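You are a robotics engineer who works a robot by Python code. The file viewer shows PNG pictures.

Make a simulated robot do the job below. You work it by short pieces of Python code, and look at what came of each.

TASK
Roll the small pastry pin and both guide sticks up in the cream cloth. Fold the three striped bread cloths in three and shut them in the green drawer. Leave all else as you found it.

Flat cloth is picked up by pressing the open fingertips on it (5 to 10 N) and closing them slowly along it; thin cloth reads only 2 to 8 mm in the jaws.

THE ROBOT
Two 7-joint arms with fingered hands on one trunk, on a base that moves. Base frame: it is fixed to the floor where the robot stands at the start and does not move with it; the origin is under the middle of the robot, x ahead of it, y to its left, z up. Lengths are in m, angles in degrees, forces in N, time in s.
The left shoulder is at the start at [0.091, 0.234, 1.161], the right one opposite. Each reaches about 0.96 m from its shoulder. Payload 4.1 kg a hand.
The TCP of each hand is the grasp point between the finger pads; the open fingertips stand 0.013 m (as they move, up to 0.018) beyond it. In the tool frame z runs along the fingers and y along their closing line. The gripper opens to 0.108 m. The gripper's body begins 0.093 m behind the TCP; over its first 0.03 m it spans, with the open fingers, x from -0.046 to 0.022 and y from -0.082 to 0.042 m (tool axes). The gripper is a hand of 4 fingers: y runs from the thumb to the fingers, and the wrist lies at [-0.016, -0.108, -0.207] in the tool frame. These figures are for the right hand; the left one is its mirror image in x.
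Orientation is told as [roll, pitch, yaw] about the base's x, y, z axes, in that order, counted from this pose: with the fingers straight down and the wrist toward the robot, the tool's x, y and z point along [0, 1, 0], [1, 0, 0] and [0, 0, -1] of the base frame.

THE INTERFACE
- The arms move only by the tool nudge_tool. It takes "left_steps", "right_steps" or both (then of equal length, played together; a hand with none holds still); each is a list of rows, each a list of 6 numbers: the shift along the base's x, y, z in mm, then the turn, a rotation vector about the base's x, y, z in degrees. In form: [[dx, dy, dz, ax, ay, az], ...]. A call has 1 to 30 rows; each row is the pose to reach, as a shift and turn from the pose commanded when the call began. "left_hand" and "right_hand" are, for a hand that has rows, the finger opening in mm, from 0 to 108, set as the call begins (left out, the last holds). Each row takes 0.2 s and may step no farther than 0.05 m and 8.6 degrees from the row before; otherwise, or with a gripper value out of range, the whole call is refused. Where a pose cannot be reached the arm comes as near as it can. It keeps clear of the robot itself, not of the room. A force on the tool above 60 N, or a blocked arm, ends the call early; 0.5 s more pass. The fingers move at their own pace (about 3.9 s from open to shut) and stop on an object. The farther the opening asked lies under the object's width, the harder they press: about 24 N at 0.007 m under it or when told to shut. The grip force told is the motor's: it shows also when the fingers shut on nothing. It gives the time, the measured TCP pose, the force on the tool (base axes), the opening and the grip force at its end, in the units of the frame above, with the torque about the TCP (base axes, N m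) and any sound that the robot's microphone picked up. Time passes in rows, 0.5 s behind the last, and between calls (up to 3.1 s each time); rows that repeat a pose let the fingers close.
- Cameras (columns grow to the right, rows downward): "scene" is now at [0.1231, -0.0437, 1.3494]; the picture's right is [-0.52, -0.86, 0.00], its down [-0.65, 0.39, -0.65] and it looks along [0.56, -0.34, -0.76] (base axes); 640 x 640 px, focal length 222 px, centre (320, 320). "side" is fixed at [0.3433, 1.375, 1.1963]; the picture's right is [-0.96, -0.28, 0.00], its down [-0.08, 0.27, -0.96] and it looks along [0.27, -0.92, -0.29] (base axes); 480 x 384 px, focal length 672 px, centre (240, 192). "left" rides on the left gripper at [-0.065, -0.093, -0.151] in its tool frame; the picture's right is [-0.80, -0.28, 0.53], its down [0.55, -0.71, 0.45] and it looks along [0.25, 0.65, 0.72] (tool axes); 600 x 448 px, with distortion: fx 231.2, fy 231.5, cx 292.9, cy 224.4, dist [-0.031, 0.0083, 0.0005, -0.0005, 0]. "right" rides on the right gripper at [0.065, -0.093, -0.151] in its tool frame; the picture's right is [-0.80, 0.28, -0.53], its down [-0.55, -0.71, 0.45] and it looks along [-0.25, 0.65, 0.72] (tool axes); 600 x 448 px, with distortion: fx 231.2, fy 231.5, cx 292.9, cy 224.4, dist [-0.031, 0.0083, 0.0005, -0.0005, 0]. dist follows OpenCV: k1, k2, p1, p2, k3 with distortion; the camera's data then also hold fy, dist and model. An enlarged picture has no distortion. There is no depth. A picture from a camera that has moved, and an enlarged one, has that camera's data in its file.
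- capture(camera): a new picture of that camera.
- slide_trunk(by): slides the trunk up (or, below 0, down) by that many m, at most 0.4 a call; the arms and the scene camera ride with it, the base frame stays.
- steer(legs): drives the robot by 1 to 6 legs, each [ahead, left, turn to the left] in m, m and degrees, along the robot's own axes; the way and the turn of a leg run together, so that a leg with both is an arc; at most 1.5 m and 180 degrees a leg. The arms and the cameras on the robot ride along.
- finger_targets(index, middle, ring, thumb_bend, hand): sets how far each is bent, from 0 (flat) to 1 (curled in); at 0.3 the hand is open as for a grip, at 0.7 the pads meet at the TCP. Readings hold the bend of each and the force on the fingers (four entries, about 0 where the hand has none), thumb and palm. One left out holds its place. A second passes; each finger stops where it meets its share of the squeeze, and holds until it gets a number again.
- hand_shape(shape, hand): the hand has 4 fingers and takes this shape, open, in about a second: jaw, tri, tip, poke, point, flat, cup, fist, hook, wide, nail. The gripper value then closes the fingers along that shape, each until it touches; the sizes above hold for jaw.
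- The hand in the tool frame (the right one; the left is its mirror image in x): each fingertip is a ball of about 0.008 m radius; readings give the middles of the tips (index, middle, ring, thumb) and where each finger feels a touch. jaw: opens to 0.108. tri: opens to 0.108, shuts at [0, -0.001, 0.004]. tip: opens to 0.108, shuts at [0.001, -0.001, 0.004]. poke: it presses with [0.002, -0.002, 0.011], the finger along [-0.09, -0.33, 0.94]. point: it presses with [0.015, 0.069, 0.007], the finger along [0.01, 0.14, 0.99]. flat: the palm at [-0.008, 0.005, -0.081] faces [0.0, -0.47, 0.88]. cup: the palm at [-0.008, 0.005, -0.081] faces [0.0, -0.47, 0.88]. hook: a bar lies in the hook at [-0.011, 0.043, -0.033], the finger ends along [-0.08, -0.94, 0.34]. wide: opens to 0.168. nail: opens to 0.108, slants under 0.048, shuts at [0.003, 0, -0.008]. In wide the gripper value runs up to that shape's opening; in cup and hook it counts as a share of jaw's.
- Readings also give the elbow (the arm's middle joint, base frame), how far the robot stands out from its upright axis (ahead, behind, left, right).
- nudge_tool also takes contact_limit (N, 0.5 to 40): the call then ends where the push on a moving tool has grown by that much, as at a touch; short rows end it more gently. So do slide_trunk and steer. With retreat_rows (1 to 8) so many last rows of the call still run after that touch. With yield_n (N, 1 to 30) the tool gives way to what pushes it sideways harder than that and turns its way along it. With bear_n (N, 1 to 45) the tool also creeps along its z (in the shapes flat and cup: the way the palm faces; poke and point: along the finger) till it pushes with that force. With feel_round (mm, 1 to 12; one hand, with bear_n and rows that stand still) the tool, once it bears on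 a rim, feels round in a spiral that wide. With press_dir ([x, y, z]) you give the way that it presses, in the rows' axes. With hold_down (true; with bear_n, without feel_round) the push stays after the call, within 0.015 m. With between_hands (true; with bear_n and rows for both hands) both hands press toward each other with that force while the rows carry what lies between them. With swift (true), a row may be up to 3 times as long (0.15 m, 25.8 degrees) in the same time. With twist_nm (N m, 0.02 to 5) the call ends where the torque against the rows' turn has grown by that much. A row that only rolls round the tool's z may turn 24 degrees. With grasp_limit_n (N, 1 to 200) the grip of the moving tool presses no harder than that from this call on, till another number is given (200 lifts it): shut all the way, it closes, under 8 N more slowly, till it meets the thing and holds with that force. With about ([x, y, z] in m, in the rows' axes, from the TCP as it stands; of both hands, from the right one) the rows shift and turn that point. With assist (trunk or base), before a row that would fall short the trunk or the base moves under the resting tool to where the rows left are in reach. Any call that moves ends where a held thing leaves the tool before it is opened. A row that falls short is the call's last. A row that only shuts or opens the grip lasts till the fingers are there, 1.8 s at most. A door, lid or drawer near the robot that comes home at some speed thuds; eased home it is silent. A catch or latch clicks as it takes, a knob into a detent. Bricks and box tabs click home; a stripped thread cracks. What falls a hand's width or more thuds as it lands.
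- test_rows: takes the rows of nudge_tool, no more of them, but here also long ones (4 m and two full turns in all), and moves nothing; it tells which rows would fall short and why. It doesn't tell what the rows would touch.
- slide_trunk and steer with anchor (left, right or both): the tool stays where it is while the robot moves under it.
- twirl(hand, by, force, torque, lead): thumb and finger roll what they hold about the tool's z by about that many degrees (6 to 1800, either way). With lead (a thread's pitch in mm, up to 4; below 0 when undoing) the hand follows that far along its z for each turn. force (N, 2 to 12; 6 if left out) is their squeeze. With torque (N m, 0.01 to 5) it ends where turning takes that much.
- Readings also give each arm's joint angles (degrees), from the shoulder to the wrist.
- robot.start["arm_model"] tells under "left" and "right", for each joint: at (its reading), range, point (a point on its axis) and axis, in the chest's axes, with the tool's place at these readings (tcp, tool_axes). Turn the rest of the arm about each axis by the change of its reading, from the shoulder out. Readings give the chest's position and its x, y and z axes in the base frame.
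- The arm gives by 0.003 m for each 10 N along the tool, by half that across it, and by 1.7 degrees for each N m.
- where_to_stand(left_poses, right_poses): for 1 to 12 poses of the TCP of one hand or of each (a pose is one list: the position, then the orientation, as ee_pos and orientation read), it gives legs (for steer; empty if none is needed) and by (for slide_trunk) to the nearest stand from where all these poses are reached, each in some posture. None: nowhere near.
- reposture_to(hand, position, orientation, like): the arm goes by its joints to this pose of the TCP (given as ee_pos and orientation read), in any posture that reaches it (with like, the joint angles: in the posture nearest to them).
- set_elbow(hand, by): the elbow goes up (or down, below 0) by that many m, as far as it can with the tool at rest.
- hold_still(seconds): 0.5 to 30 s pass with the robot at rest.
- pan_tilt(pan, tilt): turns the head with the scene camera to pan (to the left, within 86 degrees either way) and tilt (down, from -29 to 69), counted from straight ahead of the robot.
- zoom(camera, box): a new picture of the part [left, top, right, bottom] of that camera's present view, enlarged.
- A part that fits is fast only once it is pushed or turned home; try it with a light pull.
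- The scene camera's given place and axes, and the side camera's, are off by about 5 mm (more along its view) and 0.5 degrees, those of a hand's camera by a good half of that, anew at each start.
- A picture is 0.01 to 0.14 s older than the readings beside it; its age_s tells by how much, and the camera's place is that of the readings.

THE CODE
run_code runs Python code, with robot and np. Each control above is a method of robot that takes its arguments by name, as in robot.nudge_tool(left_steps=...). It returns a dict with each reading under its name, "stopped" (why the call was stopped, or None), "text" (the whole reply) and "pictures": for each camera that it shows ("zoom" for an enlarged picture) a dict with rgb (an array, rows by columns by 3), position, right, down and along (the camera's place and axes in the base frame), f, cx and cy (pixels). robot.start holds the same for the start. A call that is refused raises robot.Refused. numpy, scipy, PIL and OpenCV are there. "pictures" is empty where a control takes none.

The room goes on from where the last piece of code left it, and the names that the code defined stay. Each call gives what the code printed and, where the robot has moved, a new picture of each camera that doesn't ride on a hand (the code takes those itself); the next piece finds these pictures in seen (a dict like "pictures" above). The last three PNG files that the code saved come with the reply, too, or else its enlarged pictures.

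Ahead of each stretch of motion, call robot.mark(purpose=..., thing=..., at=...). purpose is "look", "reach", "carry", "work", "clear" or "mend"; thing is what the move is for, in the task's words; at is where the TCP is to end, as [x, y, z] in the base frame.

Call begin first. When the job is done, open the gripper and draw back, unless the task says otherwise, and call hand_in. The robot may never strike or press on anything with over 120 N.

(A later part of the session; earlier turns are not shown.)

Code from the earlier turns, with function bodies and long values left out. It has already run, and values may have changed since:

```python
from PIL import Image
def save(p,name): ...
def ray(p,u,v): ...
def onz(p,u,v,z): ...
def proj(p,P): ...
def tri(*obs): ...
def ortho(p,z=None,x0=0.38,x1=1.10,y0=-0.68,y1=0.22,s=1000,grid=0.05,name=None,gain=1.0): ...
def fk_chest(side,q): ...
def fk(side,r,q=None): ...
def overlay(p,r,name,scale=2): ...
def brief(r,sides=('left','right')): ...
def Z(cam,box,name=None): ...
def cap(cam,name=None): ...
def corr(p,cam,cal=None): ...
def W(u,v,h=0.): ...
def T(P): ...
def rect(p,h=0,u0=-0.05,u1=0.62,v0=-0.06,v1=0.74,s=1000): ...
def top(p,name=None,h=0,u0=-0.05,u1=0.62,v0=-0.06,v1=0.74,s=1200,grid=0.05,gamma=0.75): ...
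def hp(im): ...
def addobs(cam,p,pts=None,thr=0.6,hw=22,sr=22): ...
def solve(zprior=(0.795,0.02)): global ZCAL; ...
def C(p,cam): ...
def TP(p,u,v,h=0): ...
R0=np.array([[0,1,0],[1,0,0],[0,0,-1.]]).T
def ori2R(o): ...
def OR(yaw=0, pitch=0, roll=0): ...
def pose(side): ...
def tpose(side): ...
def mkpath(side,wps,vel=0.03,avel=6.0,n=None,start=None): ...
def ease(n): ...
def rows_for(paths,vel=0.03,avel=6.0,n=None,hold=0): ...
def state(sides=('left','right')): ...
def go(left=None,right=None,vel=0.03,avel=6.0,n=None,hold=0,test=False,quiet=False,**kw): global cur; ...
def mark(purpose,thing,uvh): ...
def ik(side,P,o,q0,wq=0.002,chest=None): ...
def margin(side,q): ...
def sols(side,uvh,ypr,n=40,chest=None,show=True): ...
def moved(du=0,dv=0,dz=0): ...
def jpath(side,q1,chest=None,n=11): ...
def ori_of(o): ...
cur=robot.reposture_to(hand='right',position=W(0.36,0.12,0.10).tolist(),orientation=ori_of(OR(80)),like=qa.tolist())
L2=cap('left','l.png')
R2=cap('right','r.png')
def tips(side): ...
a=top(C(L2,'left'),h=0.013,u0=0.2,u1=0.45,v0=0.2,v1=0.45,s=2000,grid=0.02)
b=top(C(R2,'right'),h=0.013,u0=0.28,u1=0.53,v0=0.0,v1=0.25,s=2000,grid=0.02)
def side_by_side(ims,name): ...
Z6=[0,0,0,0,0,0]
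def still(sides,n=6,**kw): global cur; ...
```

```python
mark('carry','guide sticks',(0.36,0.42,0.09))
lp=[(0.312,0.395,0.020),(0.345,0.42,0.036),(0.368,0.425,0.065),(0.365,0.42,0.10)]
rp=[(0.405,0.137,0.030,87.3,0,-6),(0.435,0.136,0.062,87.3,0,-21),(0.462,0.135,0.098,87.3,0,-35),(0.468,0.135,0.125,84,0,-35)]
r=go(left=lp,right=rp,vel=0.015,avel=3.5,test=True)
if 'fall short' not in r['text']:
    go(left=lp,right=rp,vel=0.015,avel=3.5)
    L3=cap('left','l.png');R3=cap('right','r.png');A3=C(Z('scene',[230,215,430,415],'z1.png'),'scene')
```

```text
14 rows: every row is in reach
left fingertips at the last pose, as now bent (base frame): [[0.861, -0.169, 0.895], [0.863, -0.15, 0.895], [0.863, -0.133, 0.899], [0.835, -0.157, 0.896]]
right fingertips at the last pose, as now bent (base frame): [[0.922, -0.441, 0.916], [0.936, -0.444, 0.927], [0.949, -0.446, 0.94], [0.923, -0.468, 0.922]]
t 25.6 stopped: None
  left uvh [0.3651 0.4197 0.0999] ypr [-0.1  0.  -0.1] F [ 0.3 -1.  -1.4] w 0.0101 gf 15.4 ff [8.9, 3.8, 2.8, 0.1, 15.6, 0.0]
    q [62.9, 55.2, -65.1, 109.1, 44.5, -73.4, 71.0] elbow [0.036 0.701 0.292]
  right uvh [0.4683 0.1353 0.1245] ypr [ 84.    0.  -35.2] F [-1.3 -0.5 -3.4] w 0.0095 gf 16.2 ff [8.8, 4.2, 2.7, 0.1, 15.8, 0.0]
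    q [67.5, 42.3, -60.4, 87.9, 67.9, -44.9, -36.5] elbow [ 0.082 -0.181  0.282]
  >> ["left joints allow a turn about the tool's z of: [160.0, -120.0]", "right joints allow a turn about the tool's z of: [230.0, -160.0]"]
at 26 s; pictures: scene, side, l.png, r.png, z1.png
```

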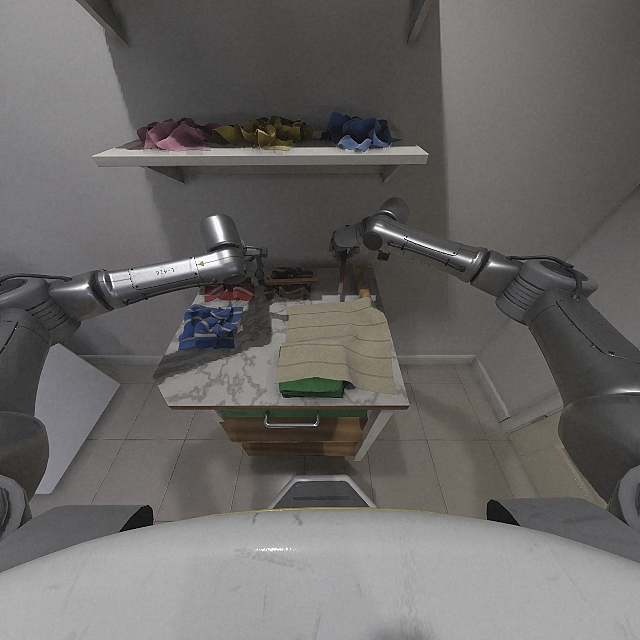

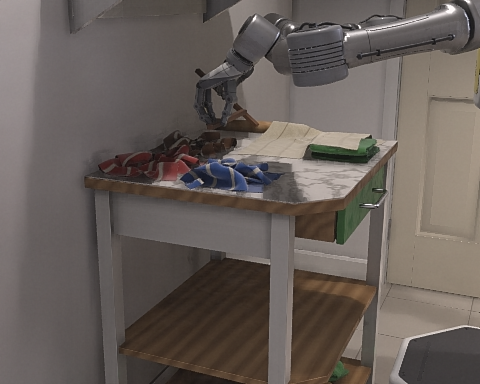

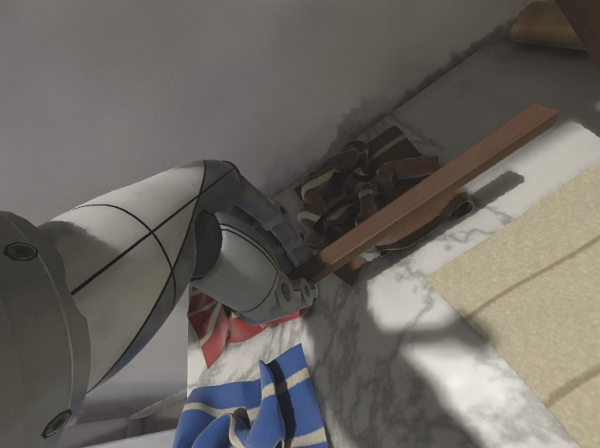

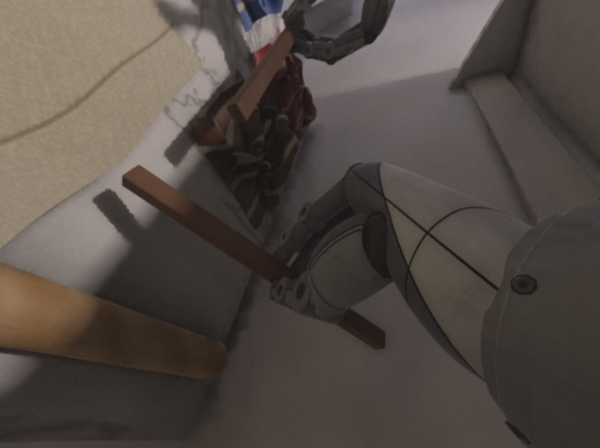

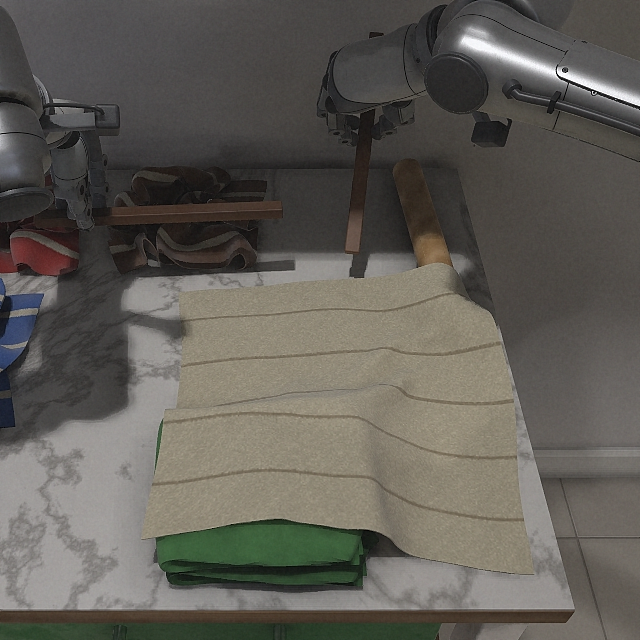

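```python
def intool(side,P):
    p,o=pose(side);return ((o.as_matrix()@R0).T@(np.array(P)-p)).round(4)
l3=C(L3,'left');r3=C(R3,'right')
e1=tri((l3,548,113),(A3,282,209),(r3,236,113));print(T(e1[0]),e1[1],intool('left',e1[0]))
e2=tri((r3,130,178),(A3,353,249));print(T(e2[0]),e2[1],intool('right',e2[0]))
e3=tri((r3,381,339),(A3,376,34));print(T(e3[0]),e3[1],intool('right',e3[0]))
top(A3,'o1.png',u0=-0.02,u1=0.6,v0=-0.04,v1=0.45,s=1500)
Z('side',[215,95,405,185],'z2.png')
```

```text
[0.3711009 0.2248695 0.0932   ] [0.0011, 0.0008, 0.0018] [-0.1948  0.0063  0.007 ]
[0.36558436 0.14924769 0.0421    ] [0.0002, 0.0002] [0.1321 0.0032 0.0076]
[0.55591946 0.11910268 0.1863    ] [0.0007, 0.0007] [-0.1082 -0.0069  0.0007]
at 26 s; pictures: o1.png, z2.png
```

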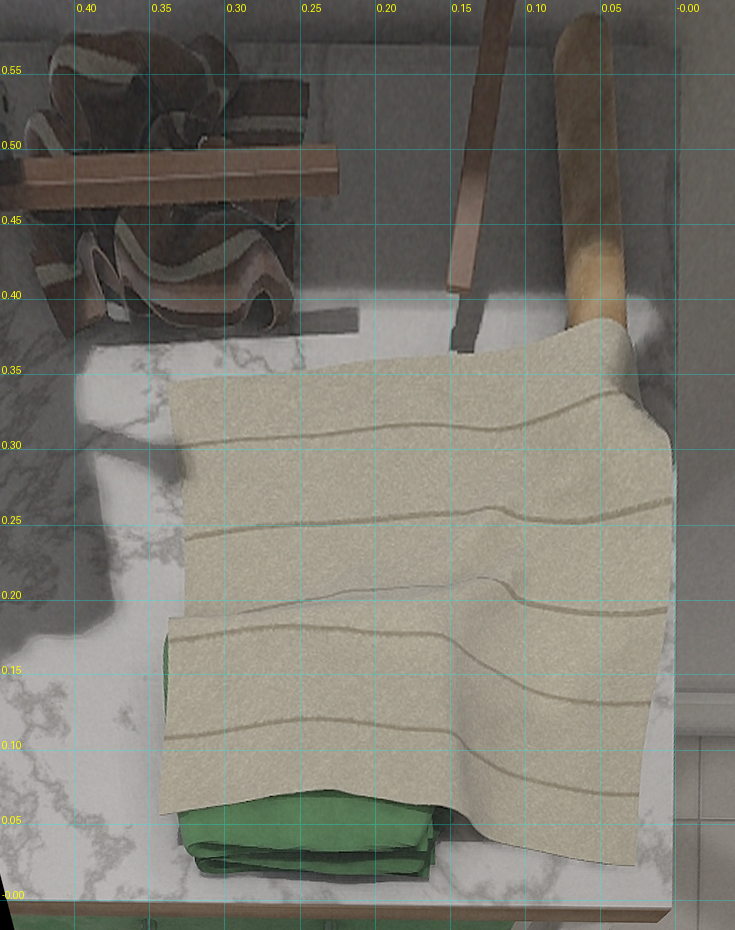

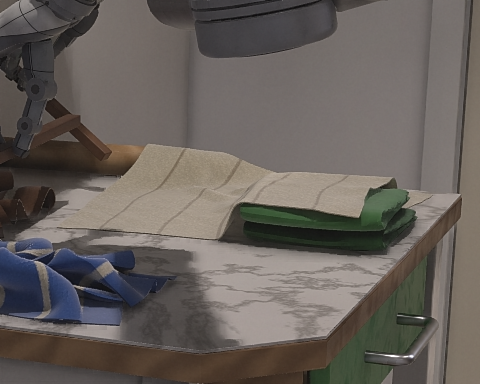

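```python
mark('carry','guide stick',(0.245,0.153,0.017))
rp=[(0.38,0.125,0.11,52,0,-16),(0.27,0.15,0.075,10,0,0),(0.245,0.153,0.04,6,0,0),(0.245,0.153,0.0185,6,0,0)]
r=go(right=rp,vel=0.025,avel=6,test=True)
if 'fall short' not in r['text']:
    go(right=rp,vel=0.025,avel=6,hold=1)
    cap('left','l.png');cap('right','r.png');A3=C(Z('scene',[230,215,430,415],'z1.png'),'scene')
```

```text
18 rows: every row is in reach
right fingertips at the last pose, as now bent (base frame): [[0.715, -0.403, 0.815], [0.715, -0.422, 0.815], [0.714, -0.44, 0.819], [0.688, -0.412, 0.816]]
t 29.9 stopped: None
  right uvh [0.2445 0.1529 0.0192] ypr [ 5.9  0.  -0.3] F [-0.7 -0.8  2. ] w 0.0095 gf 16.1 ff [8.7, 4.2, 2.3, 0.0, 15.2, 0.0]
    q [45.0, 35.5, -59.8, 121.1, 22.1, -92.0, 72.1] elbow [ 0.015 -0.179  0.138]
  >> ["right joints allow a turn about the tool's z of: [80.0, -250.0]"]
at 30 s; pictures: scene, side, l.png, r.png, z1.png
```

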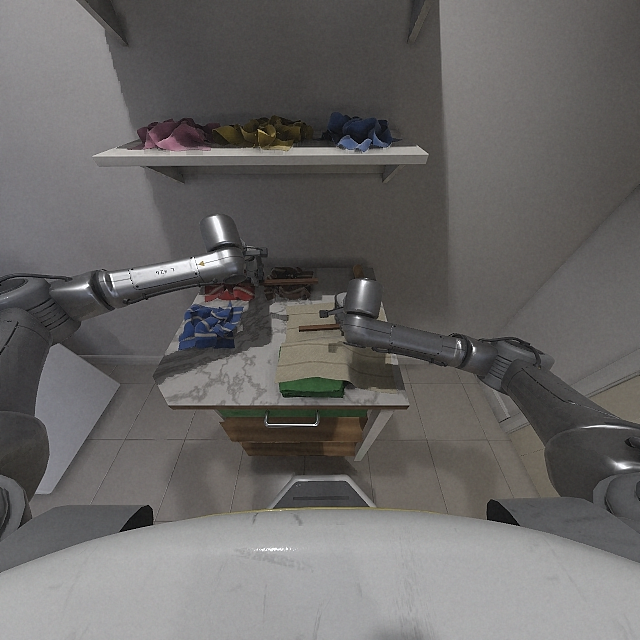

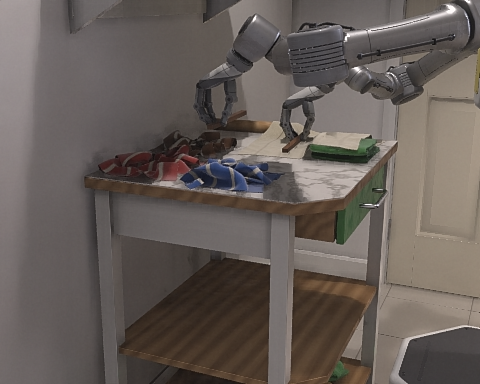

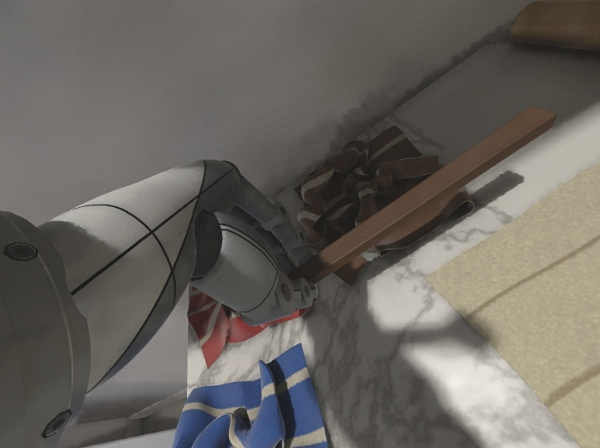

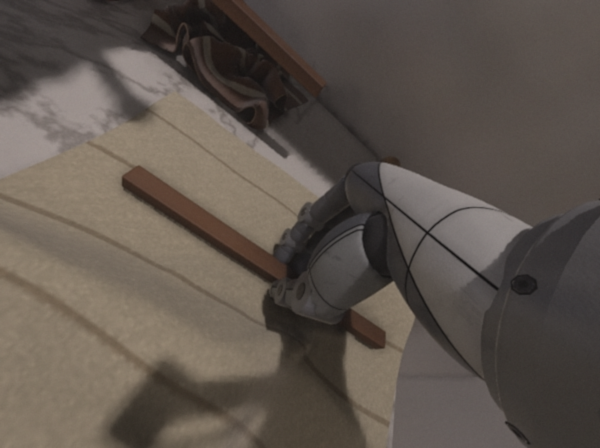

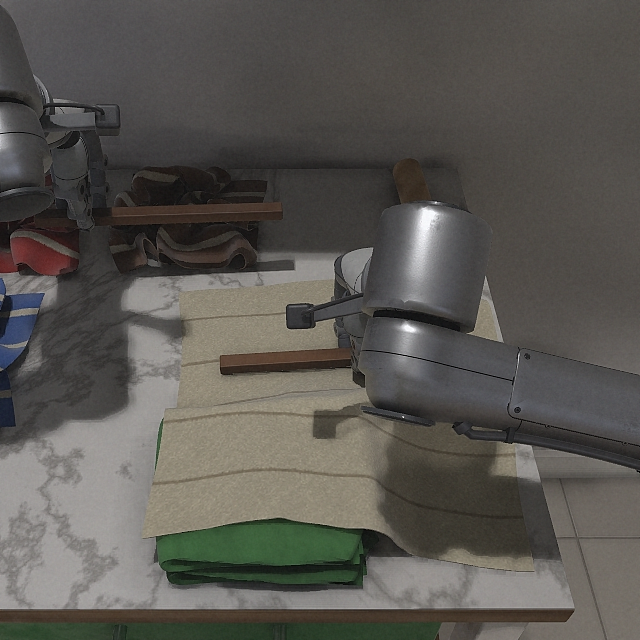

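```python
def go2(**kw):
    t={k:v for k,v in kw.items() if k in('left','right','vel','avel','n')}
    r=robot.test_rows(**rows_for({'left':t.get('left'),'right':t.get('right')},t.get('vel',0.03),t.get('avel',6.0),t.get('n')))
    if 'fall short' in r['text']: raise RuntimeError(r['text'])
    return go(**kw)
mark('clear','guide stick',(0.245,0.153,0.018))
still(['right'],n=1,right_hand=28)
mark('reach','pastry pin',(0.412,0.06,0.021))
go2(right=[(0.25,0.15,0.055,8,0,0),(0.33,0.10,0.095,50,0,0),(0.412,0.06,0.07,93.4,0,0)],left=[(0.29,0.41,0.08,1,0,0)],right_hand=64,avel=7)
mark('carry','guide stick',(0.278,0.236,0.018))
go2(right=[(0.412,0.0605,0.021,93.4,0,0)],left=[(0.279,0.27,0.06),(0.279,0.236,0.035),(0.279,0.236,0.0185)],vel=0.022,hold=1)
cap('left','l.png');cap('right','r.png');A3=C(Z('scene',[230,215,430,415],'z1.png'),'scene')
```

```text
t 31.6 stopped: None
  right uvh [0.2446 0.1529 0.0195] ypr [ 5.9  0.  -0.3] F [-0.6 -0.8  2.4] w 0.0288 gf 0.0 ff [0.0, 0.0, 0.0, 0.0, 0.0, 0.0]
    q [45.0, 35.5, -59.8, 121.1, 22.1, -92.0, 72.1] elbow [ 0.015 -0.179  0.138]
t 35.1 stopped: None
  left uvh [0.2902 0.4099 0.0802] ypr [0.8 0.  0. ] F [-0.7 -1.7 -1. ] w 0.0099 gf 16.0 ff [9.5, 3.4, 2.0, 0.0, 15.0, 0.0]
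    q [58.0, 58.3, -66.5, 123.2, 38.2, -79.2, 80.7] elbow [0.012 0.724 0.277]
  right uvh [0.4126 0.0602 0.07  ] ypr [93.5 -0.2  0.2] F [-2.8  0.6  0.8] w 0.0626 gf 0.0 ff [0.0, 0.1, 0.0, 0.0, 0.1, 0.0]
    q [68.7, 35.3, -46.5, 58.0, 100.8, -81.9, -63.8] elbow [ 0.099 -0.14   0.277]
  >> ["left joints allow a turn about the tool's z of: [240.0, -90.0]", "right joints allow a turn about the tool's z of: [210.0, -10.0]"]
t 39.0 stopped: None
  left uvh [0.279  0.2352 0.0185] ypr [1.3 0.1 0. ] F [-1.4 -1.9  0.6] w 0.0097 gf 15.8 ff [8.7, 3.3, 2.8, 0.0, 15.1, 0.0]
    q [61.7, 32.8, -75.4, 111.5, 29.3, -88.7, 91.7] elbow [0.081 0.579 0.213]
  right uvh [0.4113 0.0613 0.021 ] ypr [93.5  0.3  0.2] F [ 1.3 -1.6  0.5] w 0.0626 gf 0.0 ff [0.2, 0.1, 0.0, 0.1, 0.1, 0.0]
    q [66.6, 33.1, -48.9, 54.8, 100.2, -78.6, -67.3] elbow [ 0.097 -0.13   0.259]
  >> ["left joints allow a turn about the tool's z of: [240.0, -90.0]", "right joints allow a turn about the tool's z of: [200.0, -10.0]"]
at 39 s; pictures: scene, side, l.png, r.png, z1.png
```

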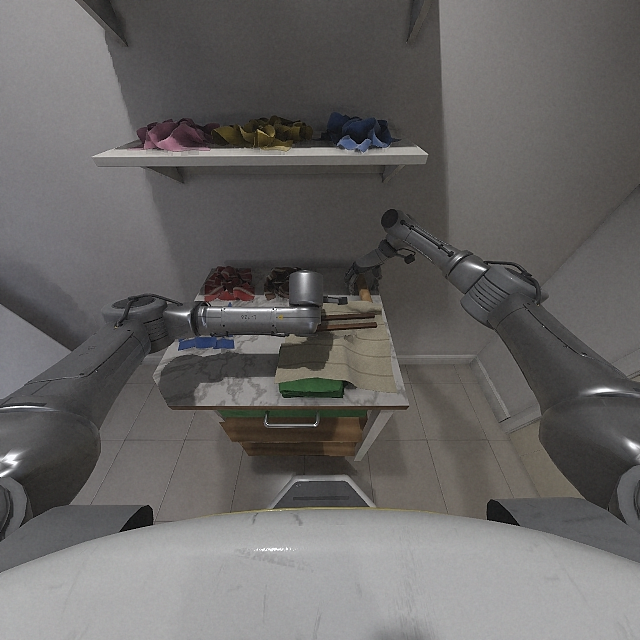

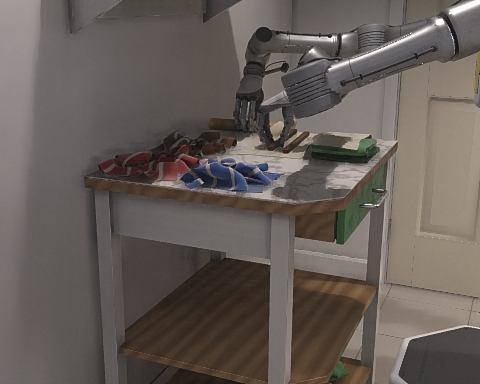

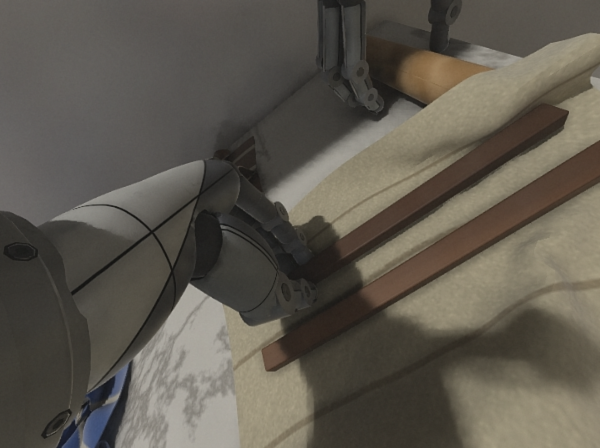

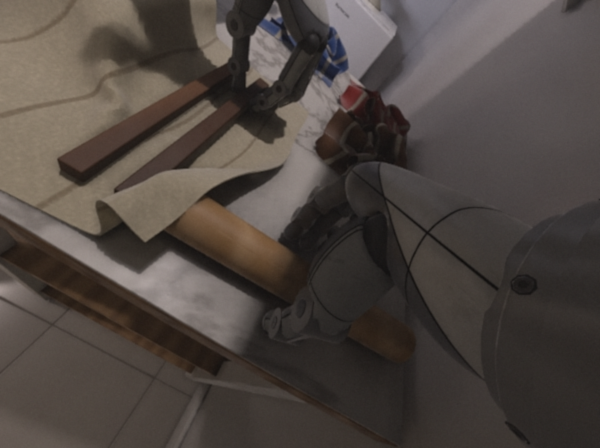

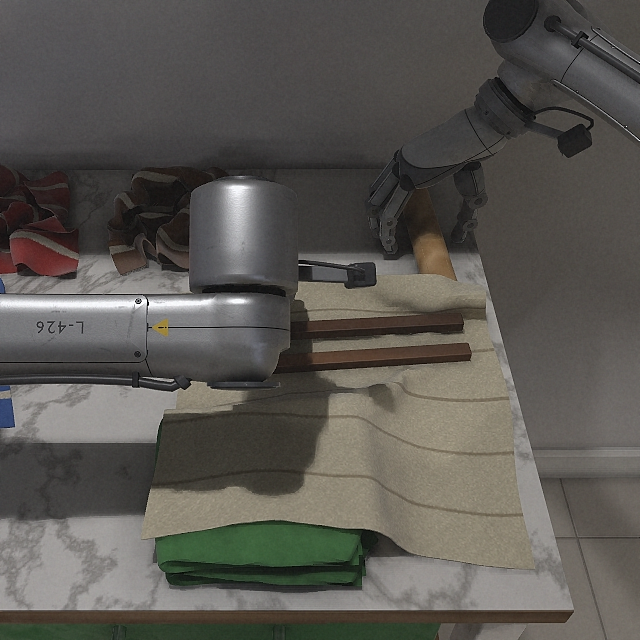

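```python
mark('reach','pastry pin',(0.412,0.06,0.021))
still(['left','right'],n=2,left_hand=22,right_hand=20,grasp_limit_n=18)
if 0.028<cur['right_gripper_width']<0.042:
    mark('carry','pastry pin',(0.46,0.064,0.10))
    go2(right=[(0.43,0.062,0.036,93.4,0,-6),(0.455,0.063,0.066,93.4,0,-20),(0.468,0.064,0.10,92,0,-30)],left=[(0.28,0.237,0.055),(0.29,0.30,0.085),(0.30,0.36,0.09)],vel=0.02,avel=4)
cap('left','l.png');R3=cap('right','r.png');A3=C(Z('scene',[230,215,430,415],'z1.png'),'scene')
```

```text
t 40.9 stopped: None
  left uvh [0.2791 0.2351 0.0185] ypr [1.3 0.1 0. ] F [-1.1 -1.7  0.8] w 0.021 gf 0.1 ff [0.0, 0.0, 0.0, 0.1, 0.0, 0.1]
    q [61.7, 32.7, -75.4, 111.6, 29.3, -88.7, 91.8] elbow [0.081 0.579 0.213]
  right uvh [0.4114 0.061  0.0202] ypr [93.5  0.3  0.3] F [ 0.2 -2.1  1. ] w 0.0304 gf 17.5 ff [8.9, 4.5, 3.2, 0.1, 16.3, 0.0]
    q [66.6, 33.1, -48.9, 54.8, 100.2, -78.6, -67.3] elbow [ 0.097 -0.13   0.259]
t 43.5 stopped: None
  left uvh [0.3    0.3605 0.0896] ypr [1.3 0.1 0. ] F [-0.2 -1.9 -1.2] w 0.021 gf 0.1 ff [0.0, 0.0, 0.0, 0.0, 0.0, 0.0]
    q [61.3, 51.1, -66.6, 120.2, 38.6, -84.3, 82.6] elbow [0.044 0.684 0.269]
  right uvh [0.4676 0.0644 0.1007] ypr [ 91.7  -0.1 -30.2] F [-0.7 -1.3 -2.8] w 0.0298 gf 17.1 ff [9.0, 4.7, 3.0, 0.0, 16.5, 0.1]
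    q [61.1, 42.3, -45.7, 79.7, 84.4, -56.7, -63.6] elbow [ 0.067 -0.194  0.253]
  >> ["left joints allow a turn about the tool's z of: [240.0, -90.0]", "right joints allow a turn about the tool's z of: [250.0, -140.0]"]
at 44 s; pictures: scene, side, l.png, r.png, z1.png
```

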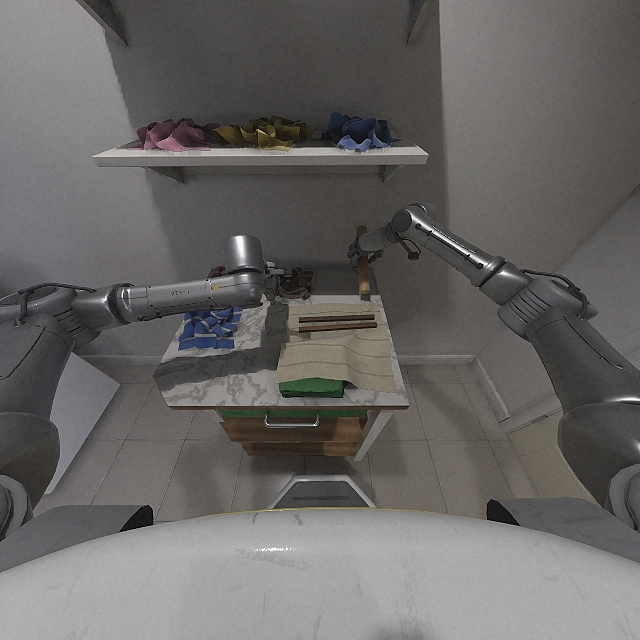

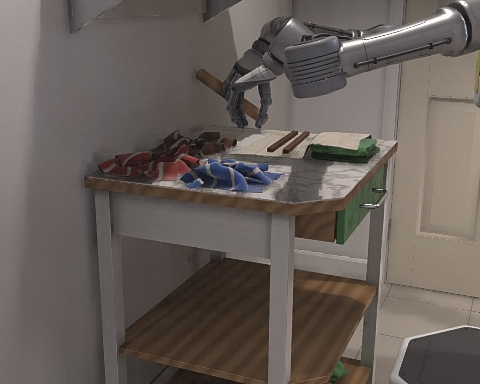

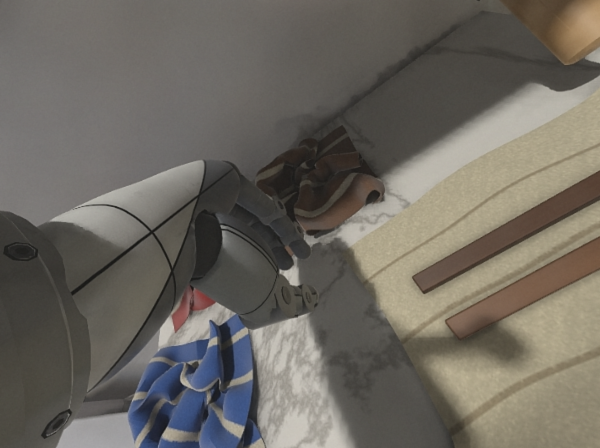

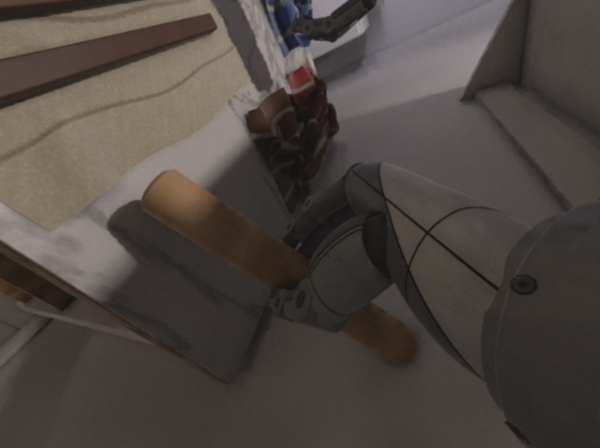

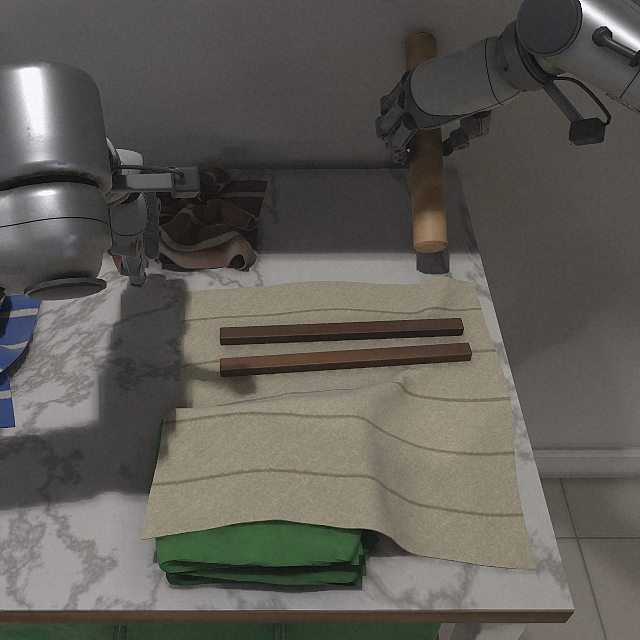

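```python
r3=C(R3,'right')
e2=tri((r3,158,190),(A3,430,246));print(T(e2[0]),e2[1],intool('right',e2[0]))
e3=tri((r3,404,349),(A3,420,40));print(T(e3[0]),e3[1],intool('right',e3[0]))
print('near stick',TP(A3,221,376,0.003),TP(A3,470,360,0.003),'far stick',TP(A3,221,345,.003),TP(A3,462,334,.003))
top(A3,'o1.png',u0=-0.02,u1=0.45,v0=-0.04,v1=0.45,s=1800,h=0.002)
Z('side',[215,105,405,185],'z2.png')
```

```text
[0.37161873 0.0656336  0.0409    ] [0.0009, 0.0009] [0.113  0.004  0.0034]
[0.58222781 0.06293791 0.169     ] [0.0032, 0.0032] [-0.1333 -0.0047 -0.0014]
near stick [0.2254 0.2858 0.003 ] [0.2421 0.0382 0.003 ] far stick [0.2656 0.2879 0.003 ] [0.2769 0.0402 0.003 ]
at 44 s; pictures: o1.png, z2.png
```

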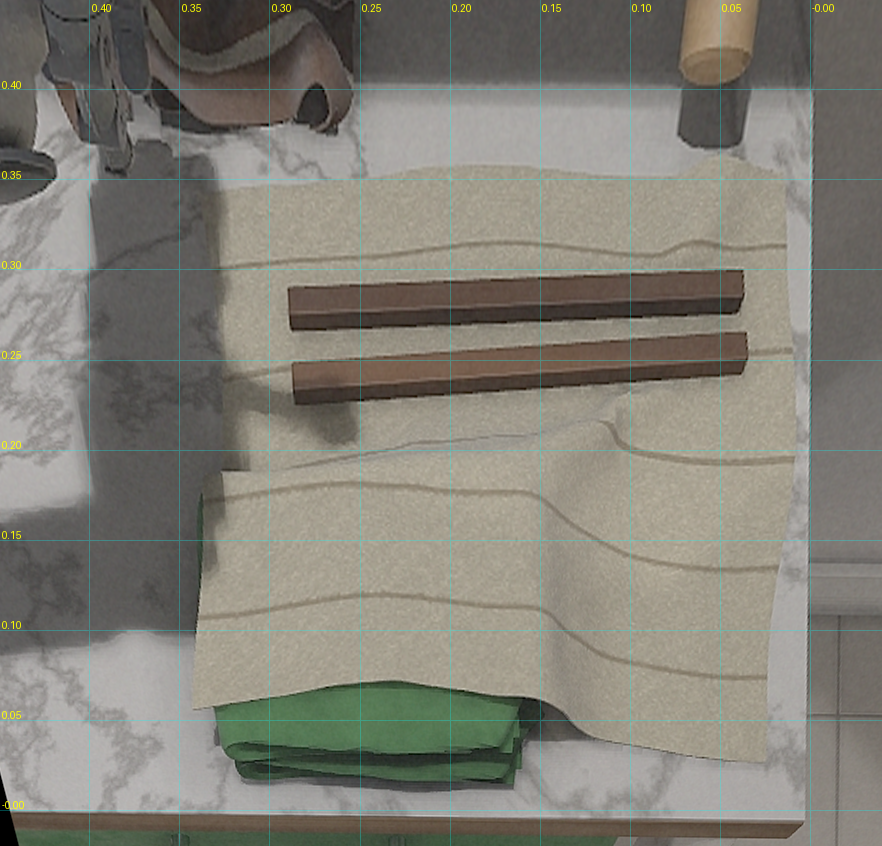

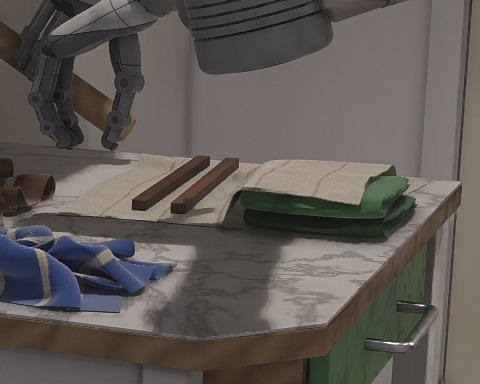

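```python
mark('carry','pastry pin',(0.213,0.175,0.027))
go2(right=[(0.38,0.09,0.115,55,0,-14),(0.25,0.16,0.095,12,-3,0),(0.214,0.175,0.055,5.9,-5,0),(0.213,0.175,0.0265,5.9,-5,0)],left=[(0.32,0.44,0.10,0,0,0)],vel=0.025,avel=6,hold=1,left_hand=50)
cap('left','l.png');R3=cap('right','r.png');Z('side',[215,105,405,185],'z2.png')
```

```text
t 48.8 stopped: None
  left uvh [0.3197 0.4402 0.1001] ypr [-0.3 -0.1 -0.1] F [-0.6 -1.7 -1. ] w 0.0475 gf 0.1 ff [0.1, 0.1, 0.1, 0.1, 0.0, 0.1]
    q [59.0, 60.8, -63.9, 118.5, 42.8, -74.7, 73.9] elbow [0.006 0.733 0.294]
  right uvh [0.2132 0.1743 0.0267] ypr [ 6.1 -5.2  0.2] F [-1.  -1.1 -0.3] w 0.0288 gf 18.4 ff [10.3, 5.2, 2.3, 0.1, 17.7, 0.1]
    q [40.7, 31.5, -60.8, 125.9, 11.4, -96.4, 72.6] elbow [-0.003 -0.162  0.107]
  >> ["left joints allow a turn about the tool's z of: [230.0, -100.0]", "right joints allow a turn about the tool's z of: [30.0, -270.0]"]
at 49 s; pictures: scene, side, l.png, r.png, z2.png
```

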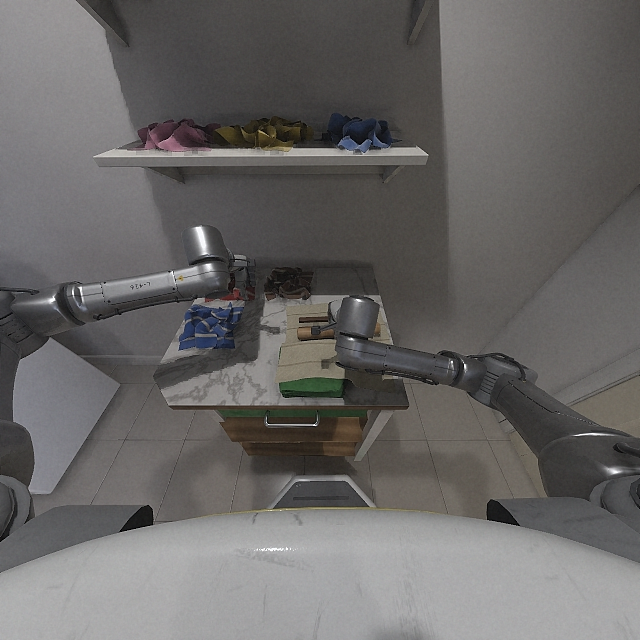

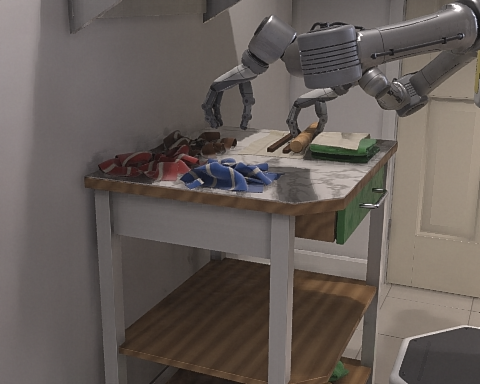

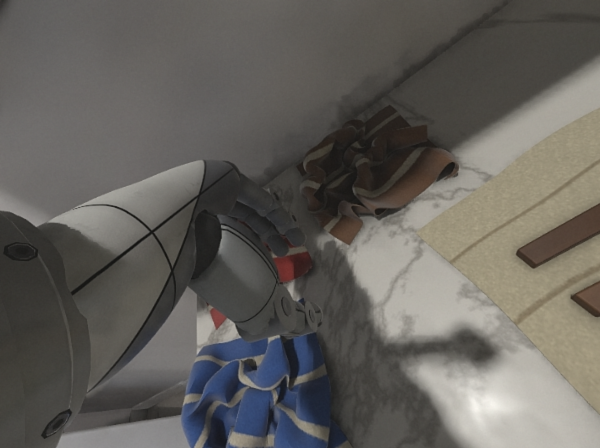

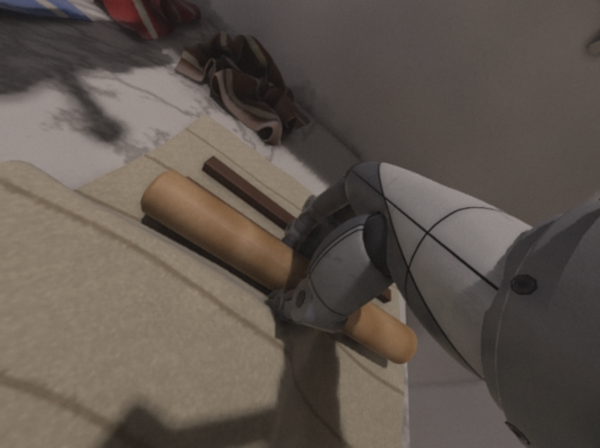

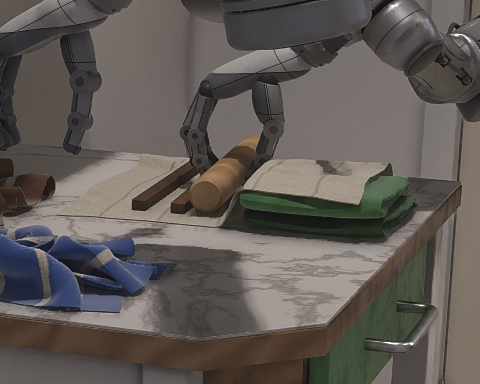

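```python
mark('clear','pastry pin',(0.213,0.175,0.027))
still(['right'],n=1,right_hand=45)
mark('reach','cream cloth',(0.33,0.065,0.04))
go2(right=[(0.215,0.173,0.068,5,-4,0),(0.28,0.11,0.075,4,-2,0),(0.335,0.065,0.045,3,-1.5,0)],left=[(0.325,0.35,0.085,1,-1,0),(0.328,0.285,0.045,2,-1.5,0)],vel=0.025,left_hand=45,right_hand=45)
L4=cap('left','l.png');R4=cap('right','r.png');Z('side',[215,105,405,185],'z2.png')
```

```text
t 50.1 stopped: None
  right uvh [0.2134 0.175  0.0269] ypr [ 6.1 -5.2  0.1] F [ 1.2 -1.3  1.2] w 0.0464 gf 0.0 ff [0.1, 0.1, 0.0, 0.1, 0.0, 0.1]
    q [40.8, 31.4, -60.9, 125.9, 11.4, -96.4, 72.6] elbow [-0.002 -0.161  0.108]
t 53.3 stopped: None
  left uvh [0.3284 0.2845 0.0451] ypr [ 1.9 -1.5  0.3] F [-0.8 -0.8 -0.3] w 0.0445 gf 0.0 ff [0.0, 0.0, 0.0, 0.1, 0.0, 0.1]
    q [62.3, 38.0, -71.2, 108.4, 31.6, -84.0, 85.1] elbow [0.076 0.61  0.233]
  right uvh [0.3349 0.0648 0.0443] ypr [ 3.  -1.5 -0.1] F [-1.6 -1.3  1. ] w 0.0443 gf 0.2 ff [0.1, 0.1, 0.1, 0.0, 0.0, 0.0]
    q [44.1, 39.7, -47.3, 110.4, 27.6, -84.0, 59.2] elbow [ 0.009 -0.207  0.153]
  >> ["left joints allow a turn about the tool's z of: [230.0, -100.0]", "right joints allow a turn about the tool's z of: [50.0, -220.0]"]
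at 53 s; pictures: scene, side, l.png, r.png, z2.png
```

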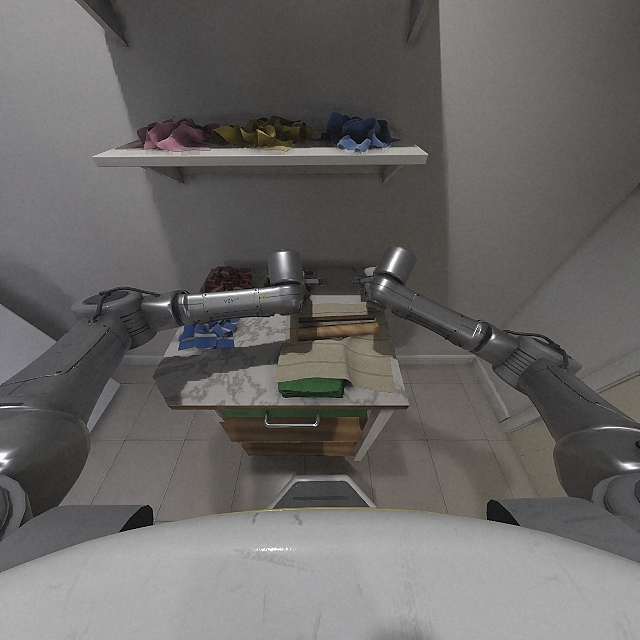

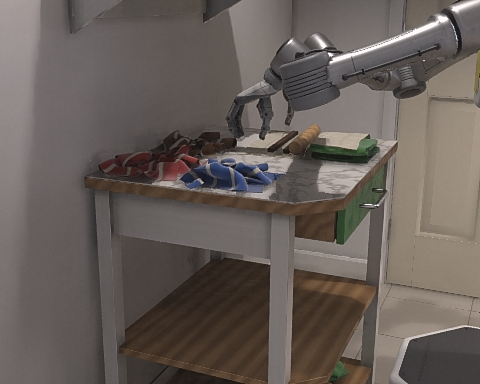

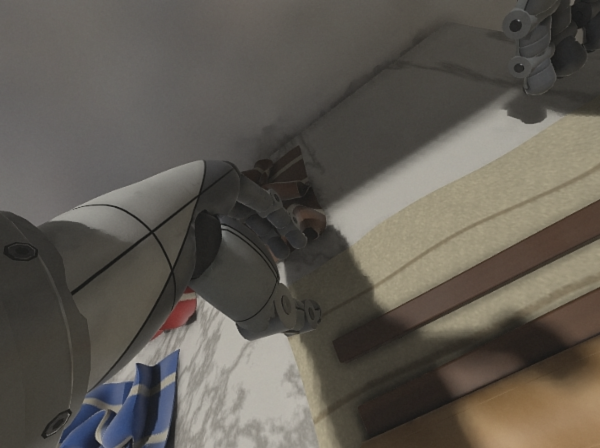

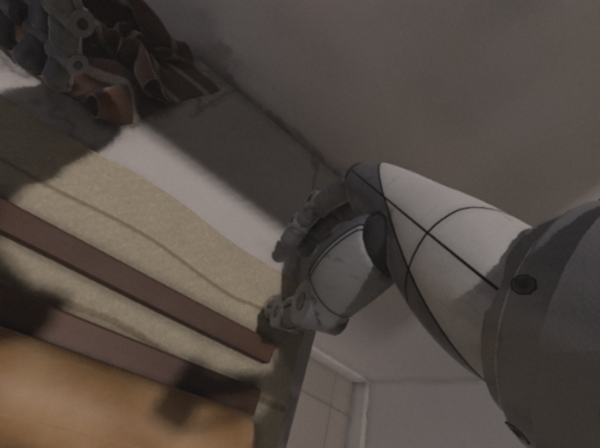

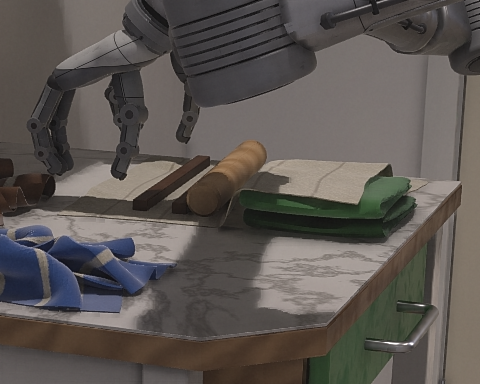

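```python
print(tips('left'));print(tips('right'))
a=top(C(L4,'left'),h=0.003,u0=0.17,u1=0.42,v0=0.13,v1=0.38,s=2000,grid=0.02)
b=top(C(R4,'right'),h=0.003,u0=0.17,u1=0.42,v0=-0.03,v1=0.22,s=2000,grid=0.02)
side_by_side([a,b],'o1.png')
```

```text
[[0.3586 0.2767 0.0424]
 [0.3581 0.2958 0.0419]
 [0.3573 0.3135 0.0446]
 [0.2971 0.2859 0.0408]]
[[0.3658 0.0737 0.0408]
 [0.3649 0.0569 0.0407]
 [0.367  0.0378 0.0455]
 [0.3033 0.0599 0.0393]]
at 53 s; pictures: o1.png
```

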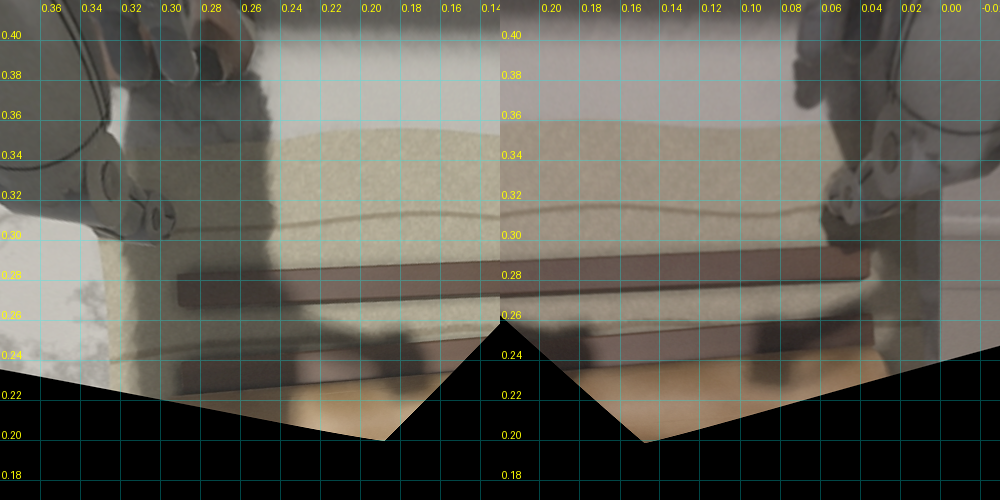

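```python
mark('reach','cream cloth',(0.311,0.285,0.016))
go2(left=[(0.329,0.285,0.026),(0.324,0.285,0.0205),(0.311,0.285,0.0195),(0.311,0.285,0.0165)],right=[(0.339,0.065,0.026),(0.333,0.065,0.0205),(0.319,0.065,0.0195),(0.319,0.065,0.0165)],vel=0.008)
still(['left','right'],n=2,bear_n=7)
print(tips('left'));print(tips('right'))
Z('side',[215,105,335,185],'z1.png')
```

```text
t 55.0 stopped: None
  left uvh [0.3109 0.2849 0.0164] ypr [ 1.9 -1.5  0.3] F [-0.7 -1.2  0.2] w 0.0443 gf 0.1 ff [0.0, 0.0, 0.1, 0.0, 0.1, 0.0]
    q [59.5, 37.9, -73.3, 109.7, 28.0, -83.5, 87.3] elbow [0.067 0.614 0.215]
  right uvh [0.3185 0.0653 0.0166] ypr [ 3.  -1.4  0. ] F [0.4 0.  1.3] w 0.0443 gf 0.0 ff [0.0, 0.1, 0.0, 0.0, 0.1, 0.1]
    q [41.1, 39.9, -49.3, 111.6, 24.5, -82.3, 60.9] elbow [-0.007 -0.212  0.139]
  >> ["left joints allow a turn about the tool's z of: [240.0, -90.0]", "right joints allow a turn about the tool's z of: [50.0, -230.0]"]
t 55.8 stopped: None
  left uvh [0.3104 0.2847 0.014 ] ypr [ 1.8 -1.4  0.2] F [-0.5 -1.9  5.4] w 0.0445 gf 0.1 ff [0.1, 0.0, 0.0, 0.0, 2.8, 0.0]
    q [59.2, 37.7, -73.3, 109.3, 27.8, -83.2, 87.2] elbow [0.066 0.614 0.213]
  right uvh [0.3178 0.065  0.0151] ypr [ 3.  -1.4 -0.1] F [-0.5 -0.1  3.7] w 0.0462 gf 0.0 ff [0.0, 0.0, 0.0, 0.0, 0.3, 0.0]
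    q [40.9, 39.9, -49.3, 111.4, 24.4, -82.0, 60.8] elbow [-0.008 -0.212  0.138]
[[0.3406 0.2769 0.0113]
 [0.3401 0.296  0.0108]
 [0.3394 0.3137 0.0134]
 [0.2798 0.2874 0.0102]]
[[0.3487 0.0739 0.0116]
 [0.3478 0.0571 0.0114]
 [0.3499 0.038  0.0162]
 [0.2869 0.0612 0.0111]]
at 56 s; pictures: scene, side, z1.png
```

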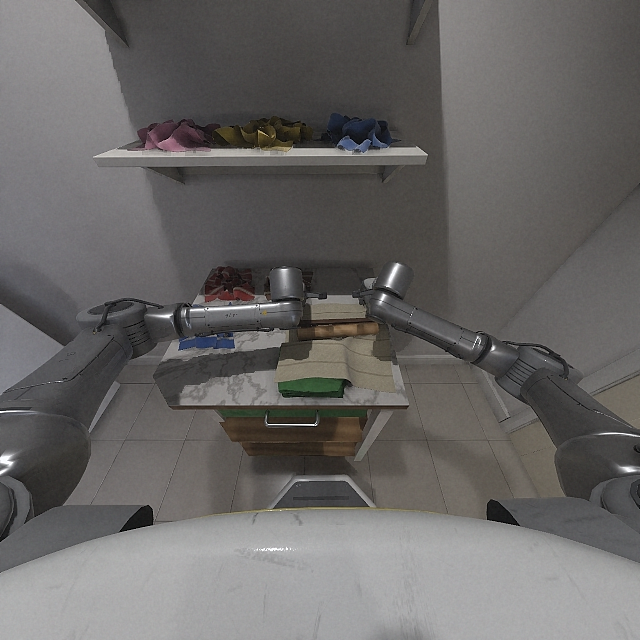

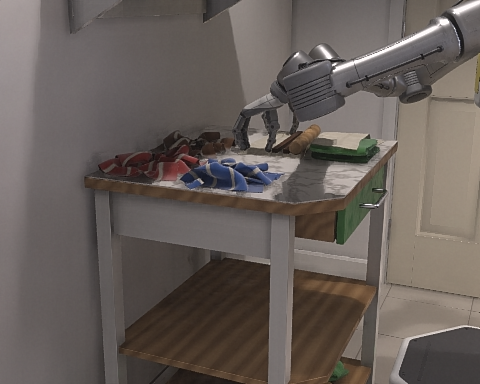

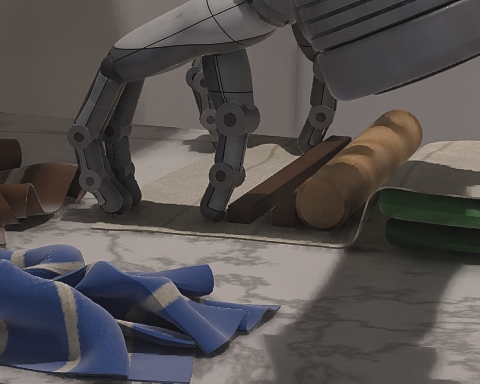

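```python
mark('work','cream cloth',(0.311,0.285,0.014))
still(['left','right'],n=4,bear_n=8)
still(['left','right'],n=8,bear_n=8,left_hand=0,right_hand=0,grasp_limit_n=20)
print(tips('left'));print(tips('right'))
cap('left','l.png');cap('right','r.png');Z('side',[215,105,335,185],'z1.png')
```

```text
t 57.0 stopped: None
  left uvh [0.3112 0.2846 0.0137] ypr [ 1.8 -1.2  0.2] F [-1.1 -0.2  8.1] w 0.0454 gf 0.1 ff [0.0, 0.0, 0.0, 0.0, 4.7, 0.0]
    q [59.3, 37.6, -73.3, 108.9, 28.1, -83.0, 87.0] elbow [0.066 0.613 0.213]
  right uvh [0.3183 0.0655 0.0153] ypr [ 3.1 -1.2 -0.1] F [-0.5 -2.1  9.4] w 0.0445 gf 0.2 ff [0.0, 0.0, 0.0, 0.0, 3.2, 0.1]
    q [41.1, 39.7, -49.3, 111.1, 24.7, -82.1, 60.6] elbow [-0.006 -0.211  0.139]
t 61.5 stopped: None
  left uvh [0.3099 0.2848 0.0147] ypr [ 2.2 -1.5  0.1] F [-3.7 -1.   7.9] w 0.0 gf 19.9 ff [0.1, 0.0, 0.1, 0.0, 5.5, 0.0]
    q [59.2, 37.6, -73.2, 109.3, 27.8, -83.5, 87.4] elbow [0.066 0.613 0.213]
  right uvh [0.3184 0.0654 0.0157] ypr [ 3.1 -1.5  0. ] F [-0.8 -1.4  6. ] w 0.0 gf 19.9 ff [0.1, 0.0, 0.0, 0.0, 1.0, 0.1]
    q [41.0, 39.7, -49.3, 111.2, 24.4, -82.0, 60.7] elbow [-0.007 -0.212  0.138]
[[0.3114 0.2753 0.0111]
 [0.3097 0.2949 0.0104]
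 [0.3103 0.3132 0.0151]
 [0.2991 0.2831 0.0093]]
[[0.3191 0.0752 0.0113]
 [0.3218 0.0559 0.0119]
 [0.3211 0.0379 0.0149]
 [0.3082 0.0657 0.0106]]
at 62 s; pictures: scene, side, l.png, r.png, z1.png
```

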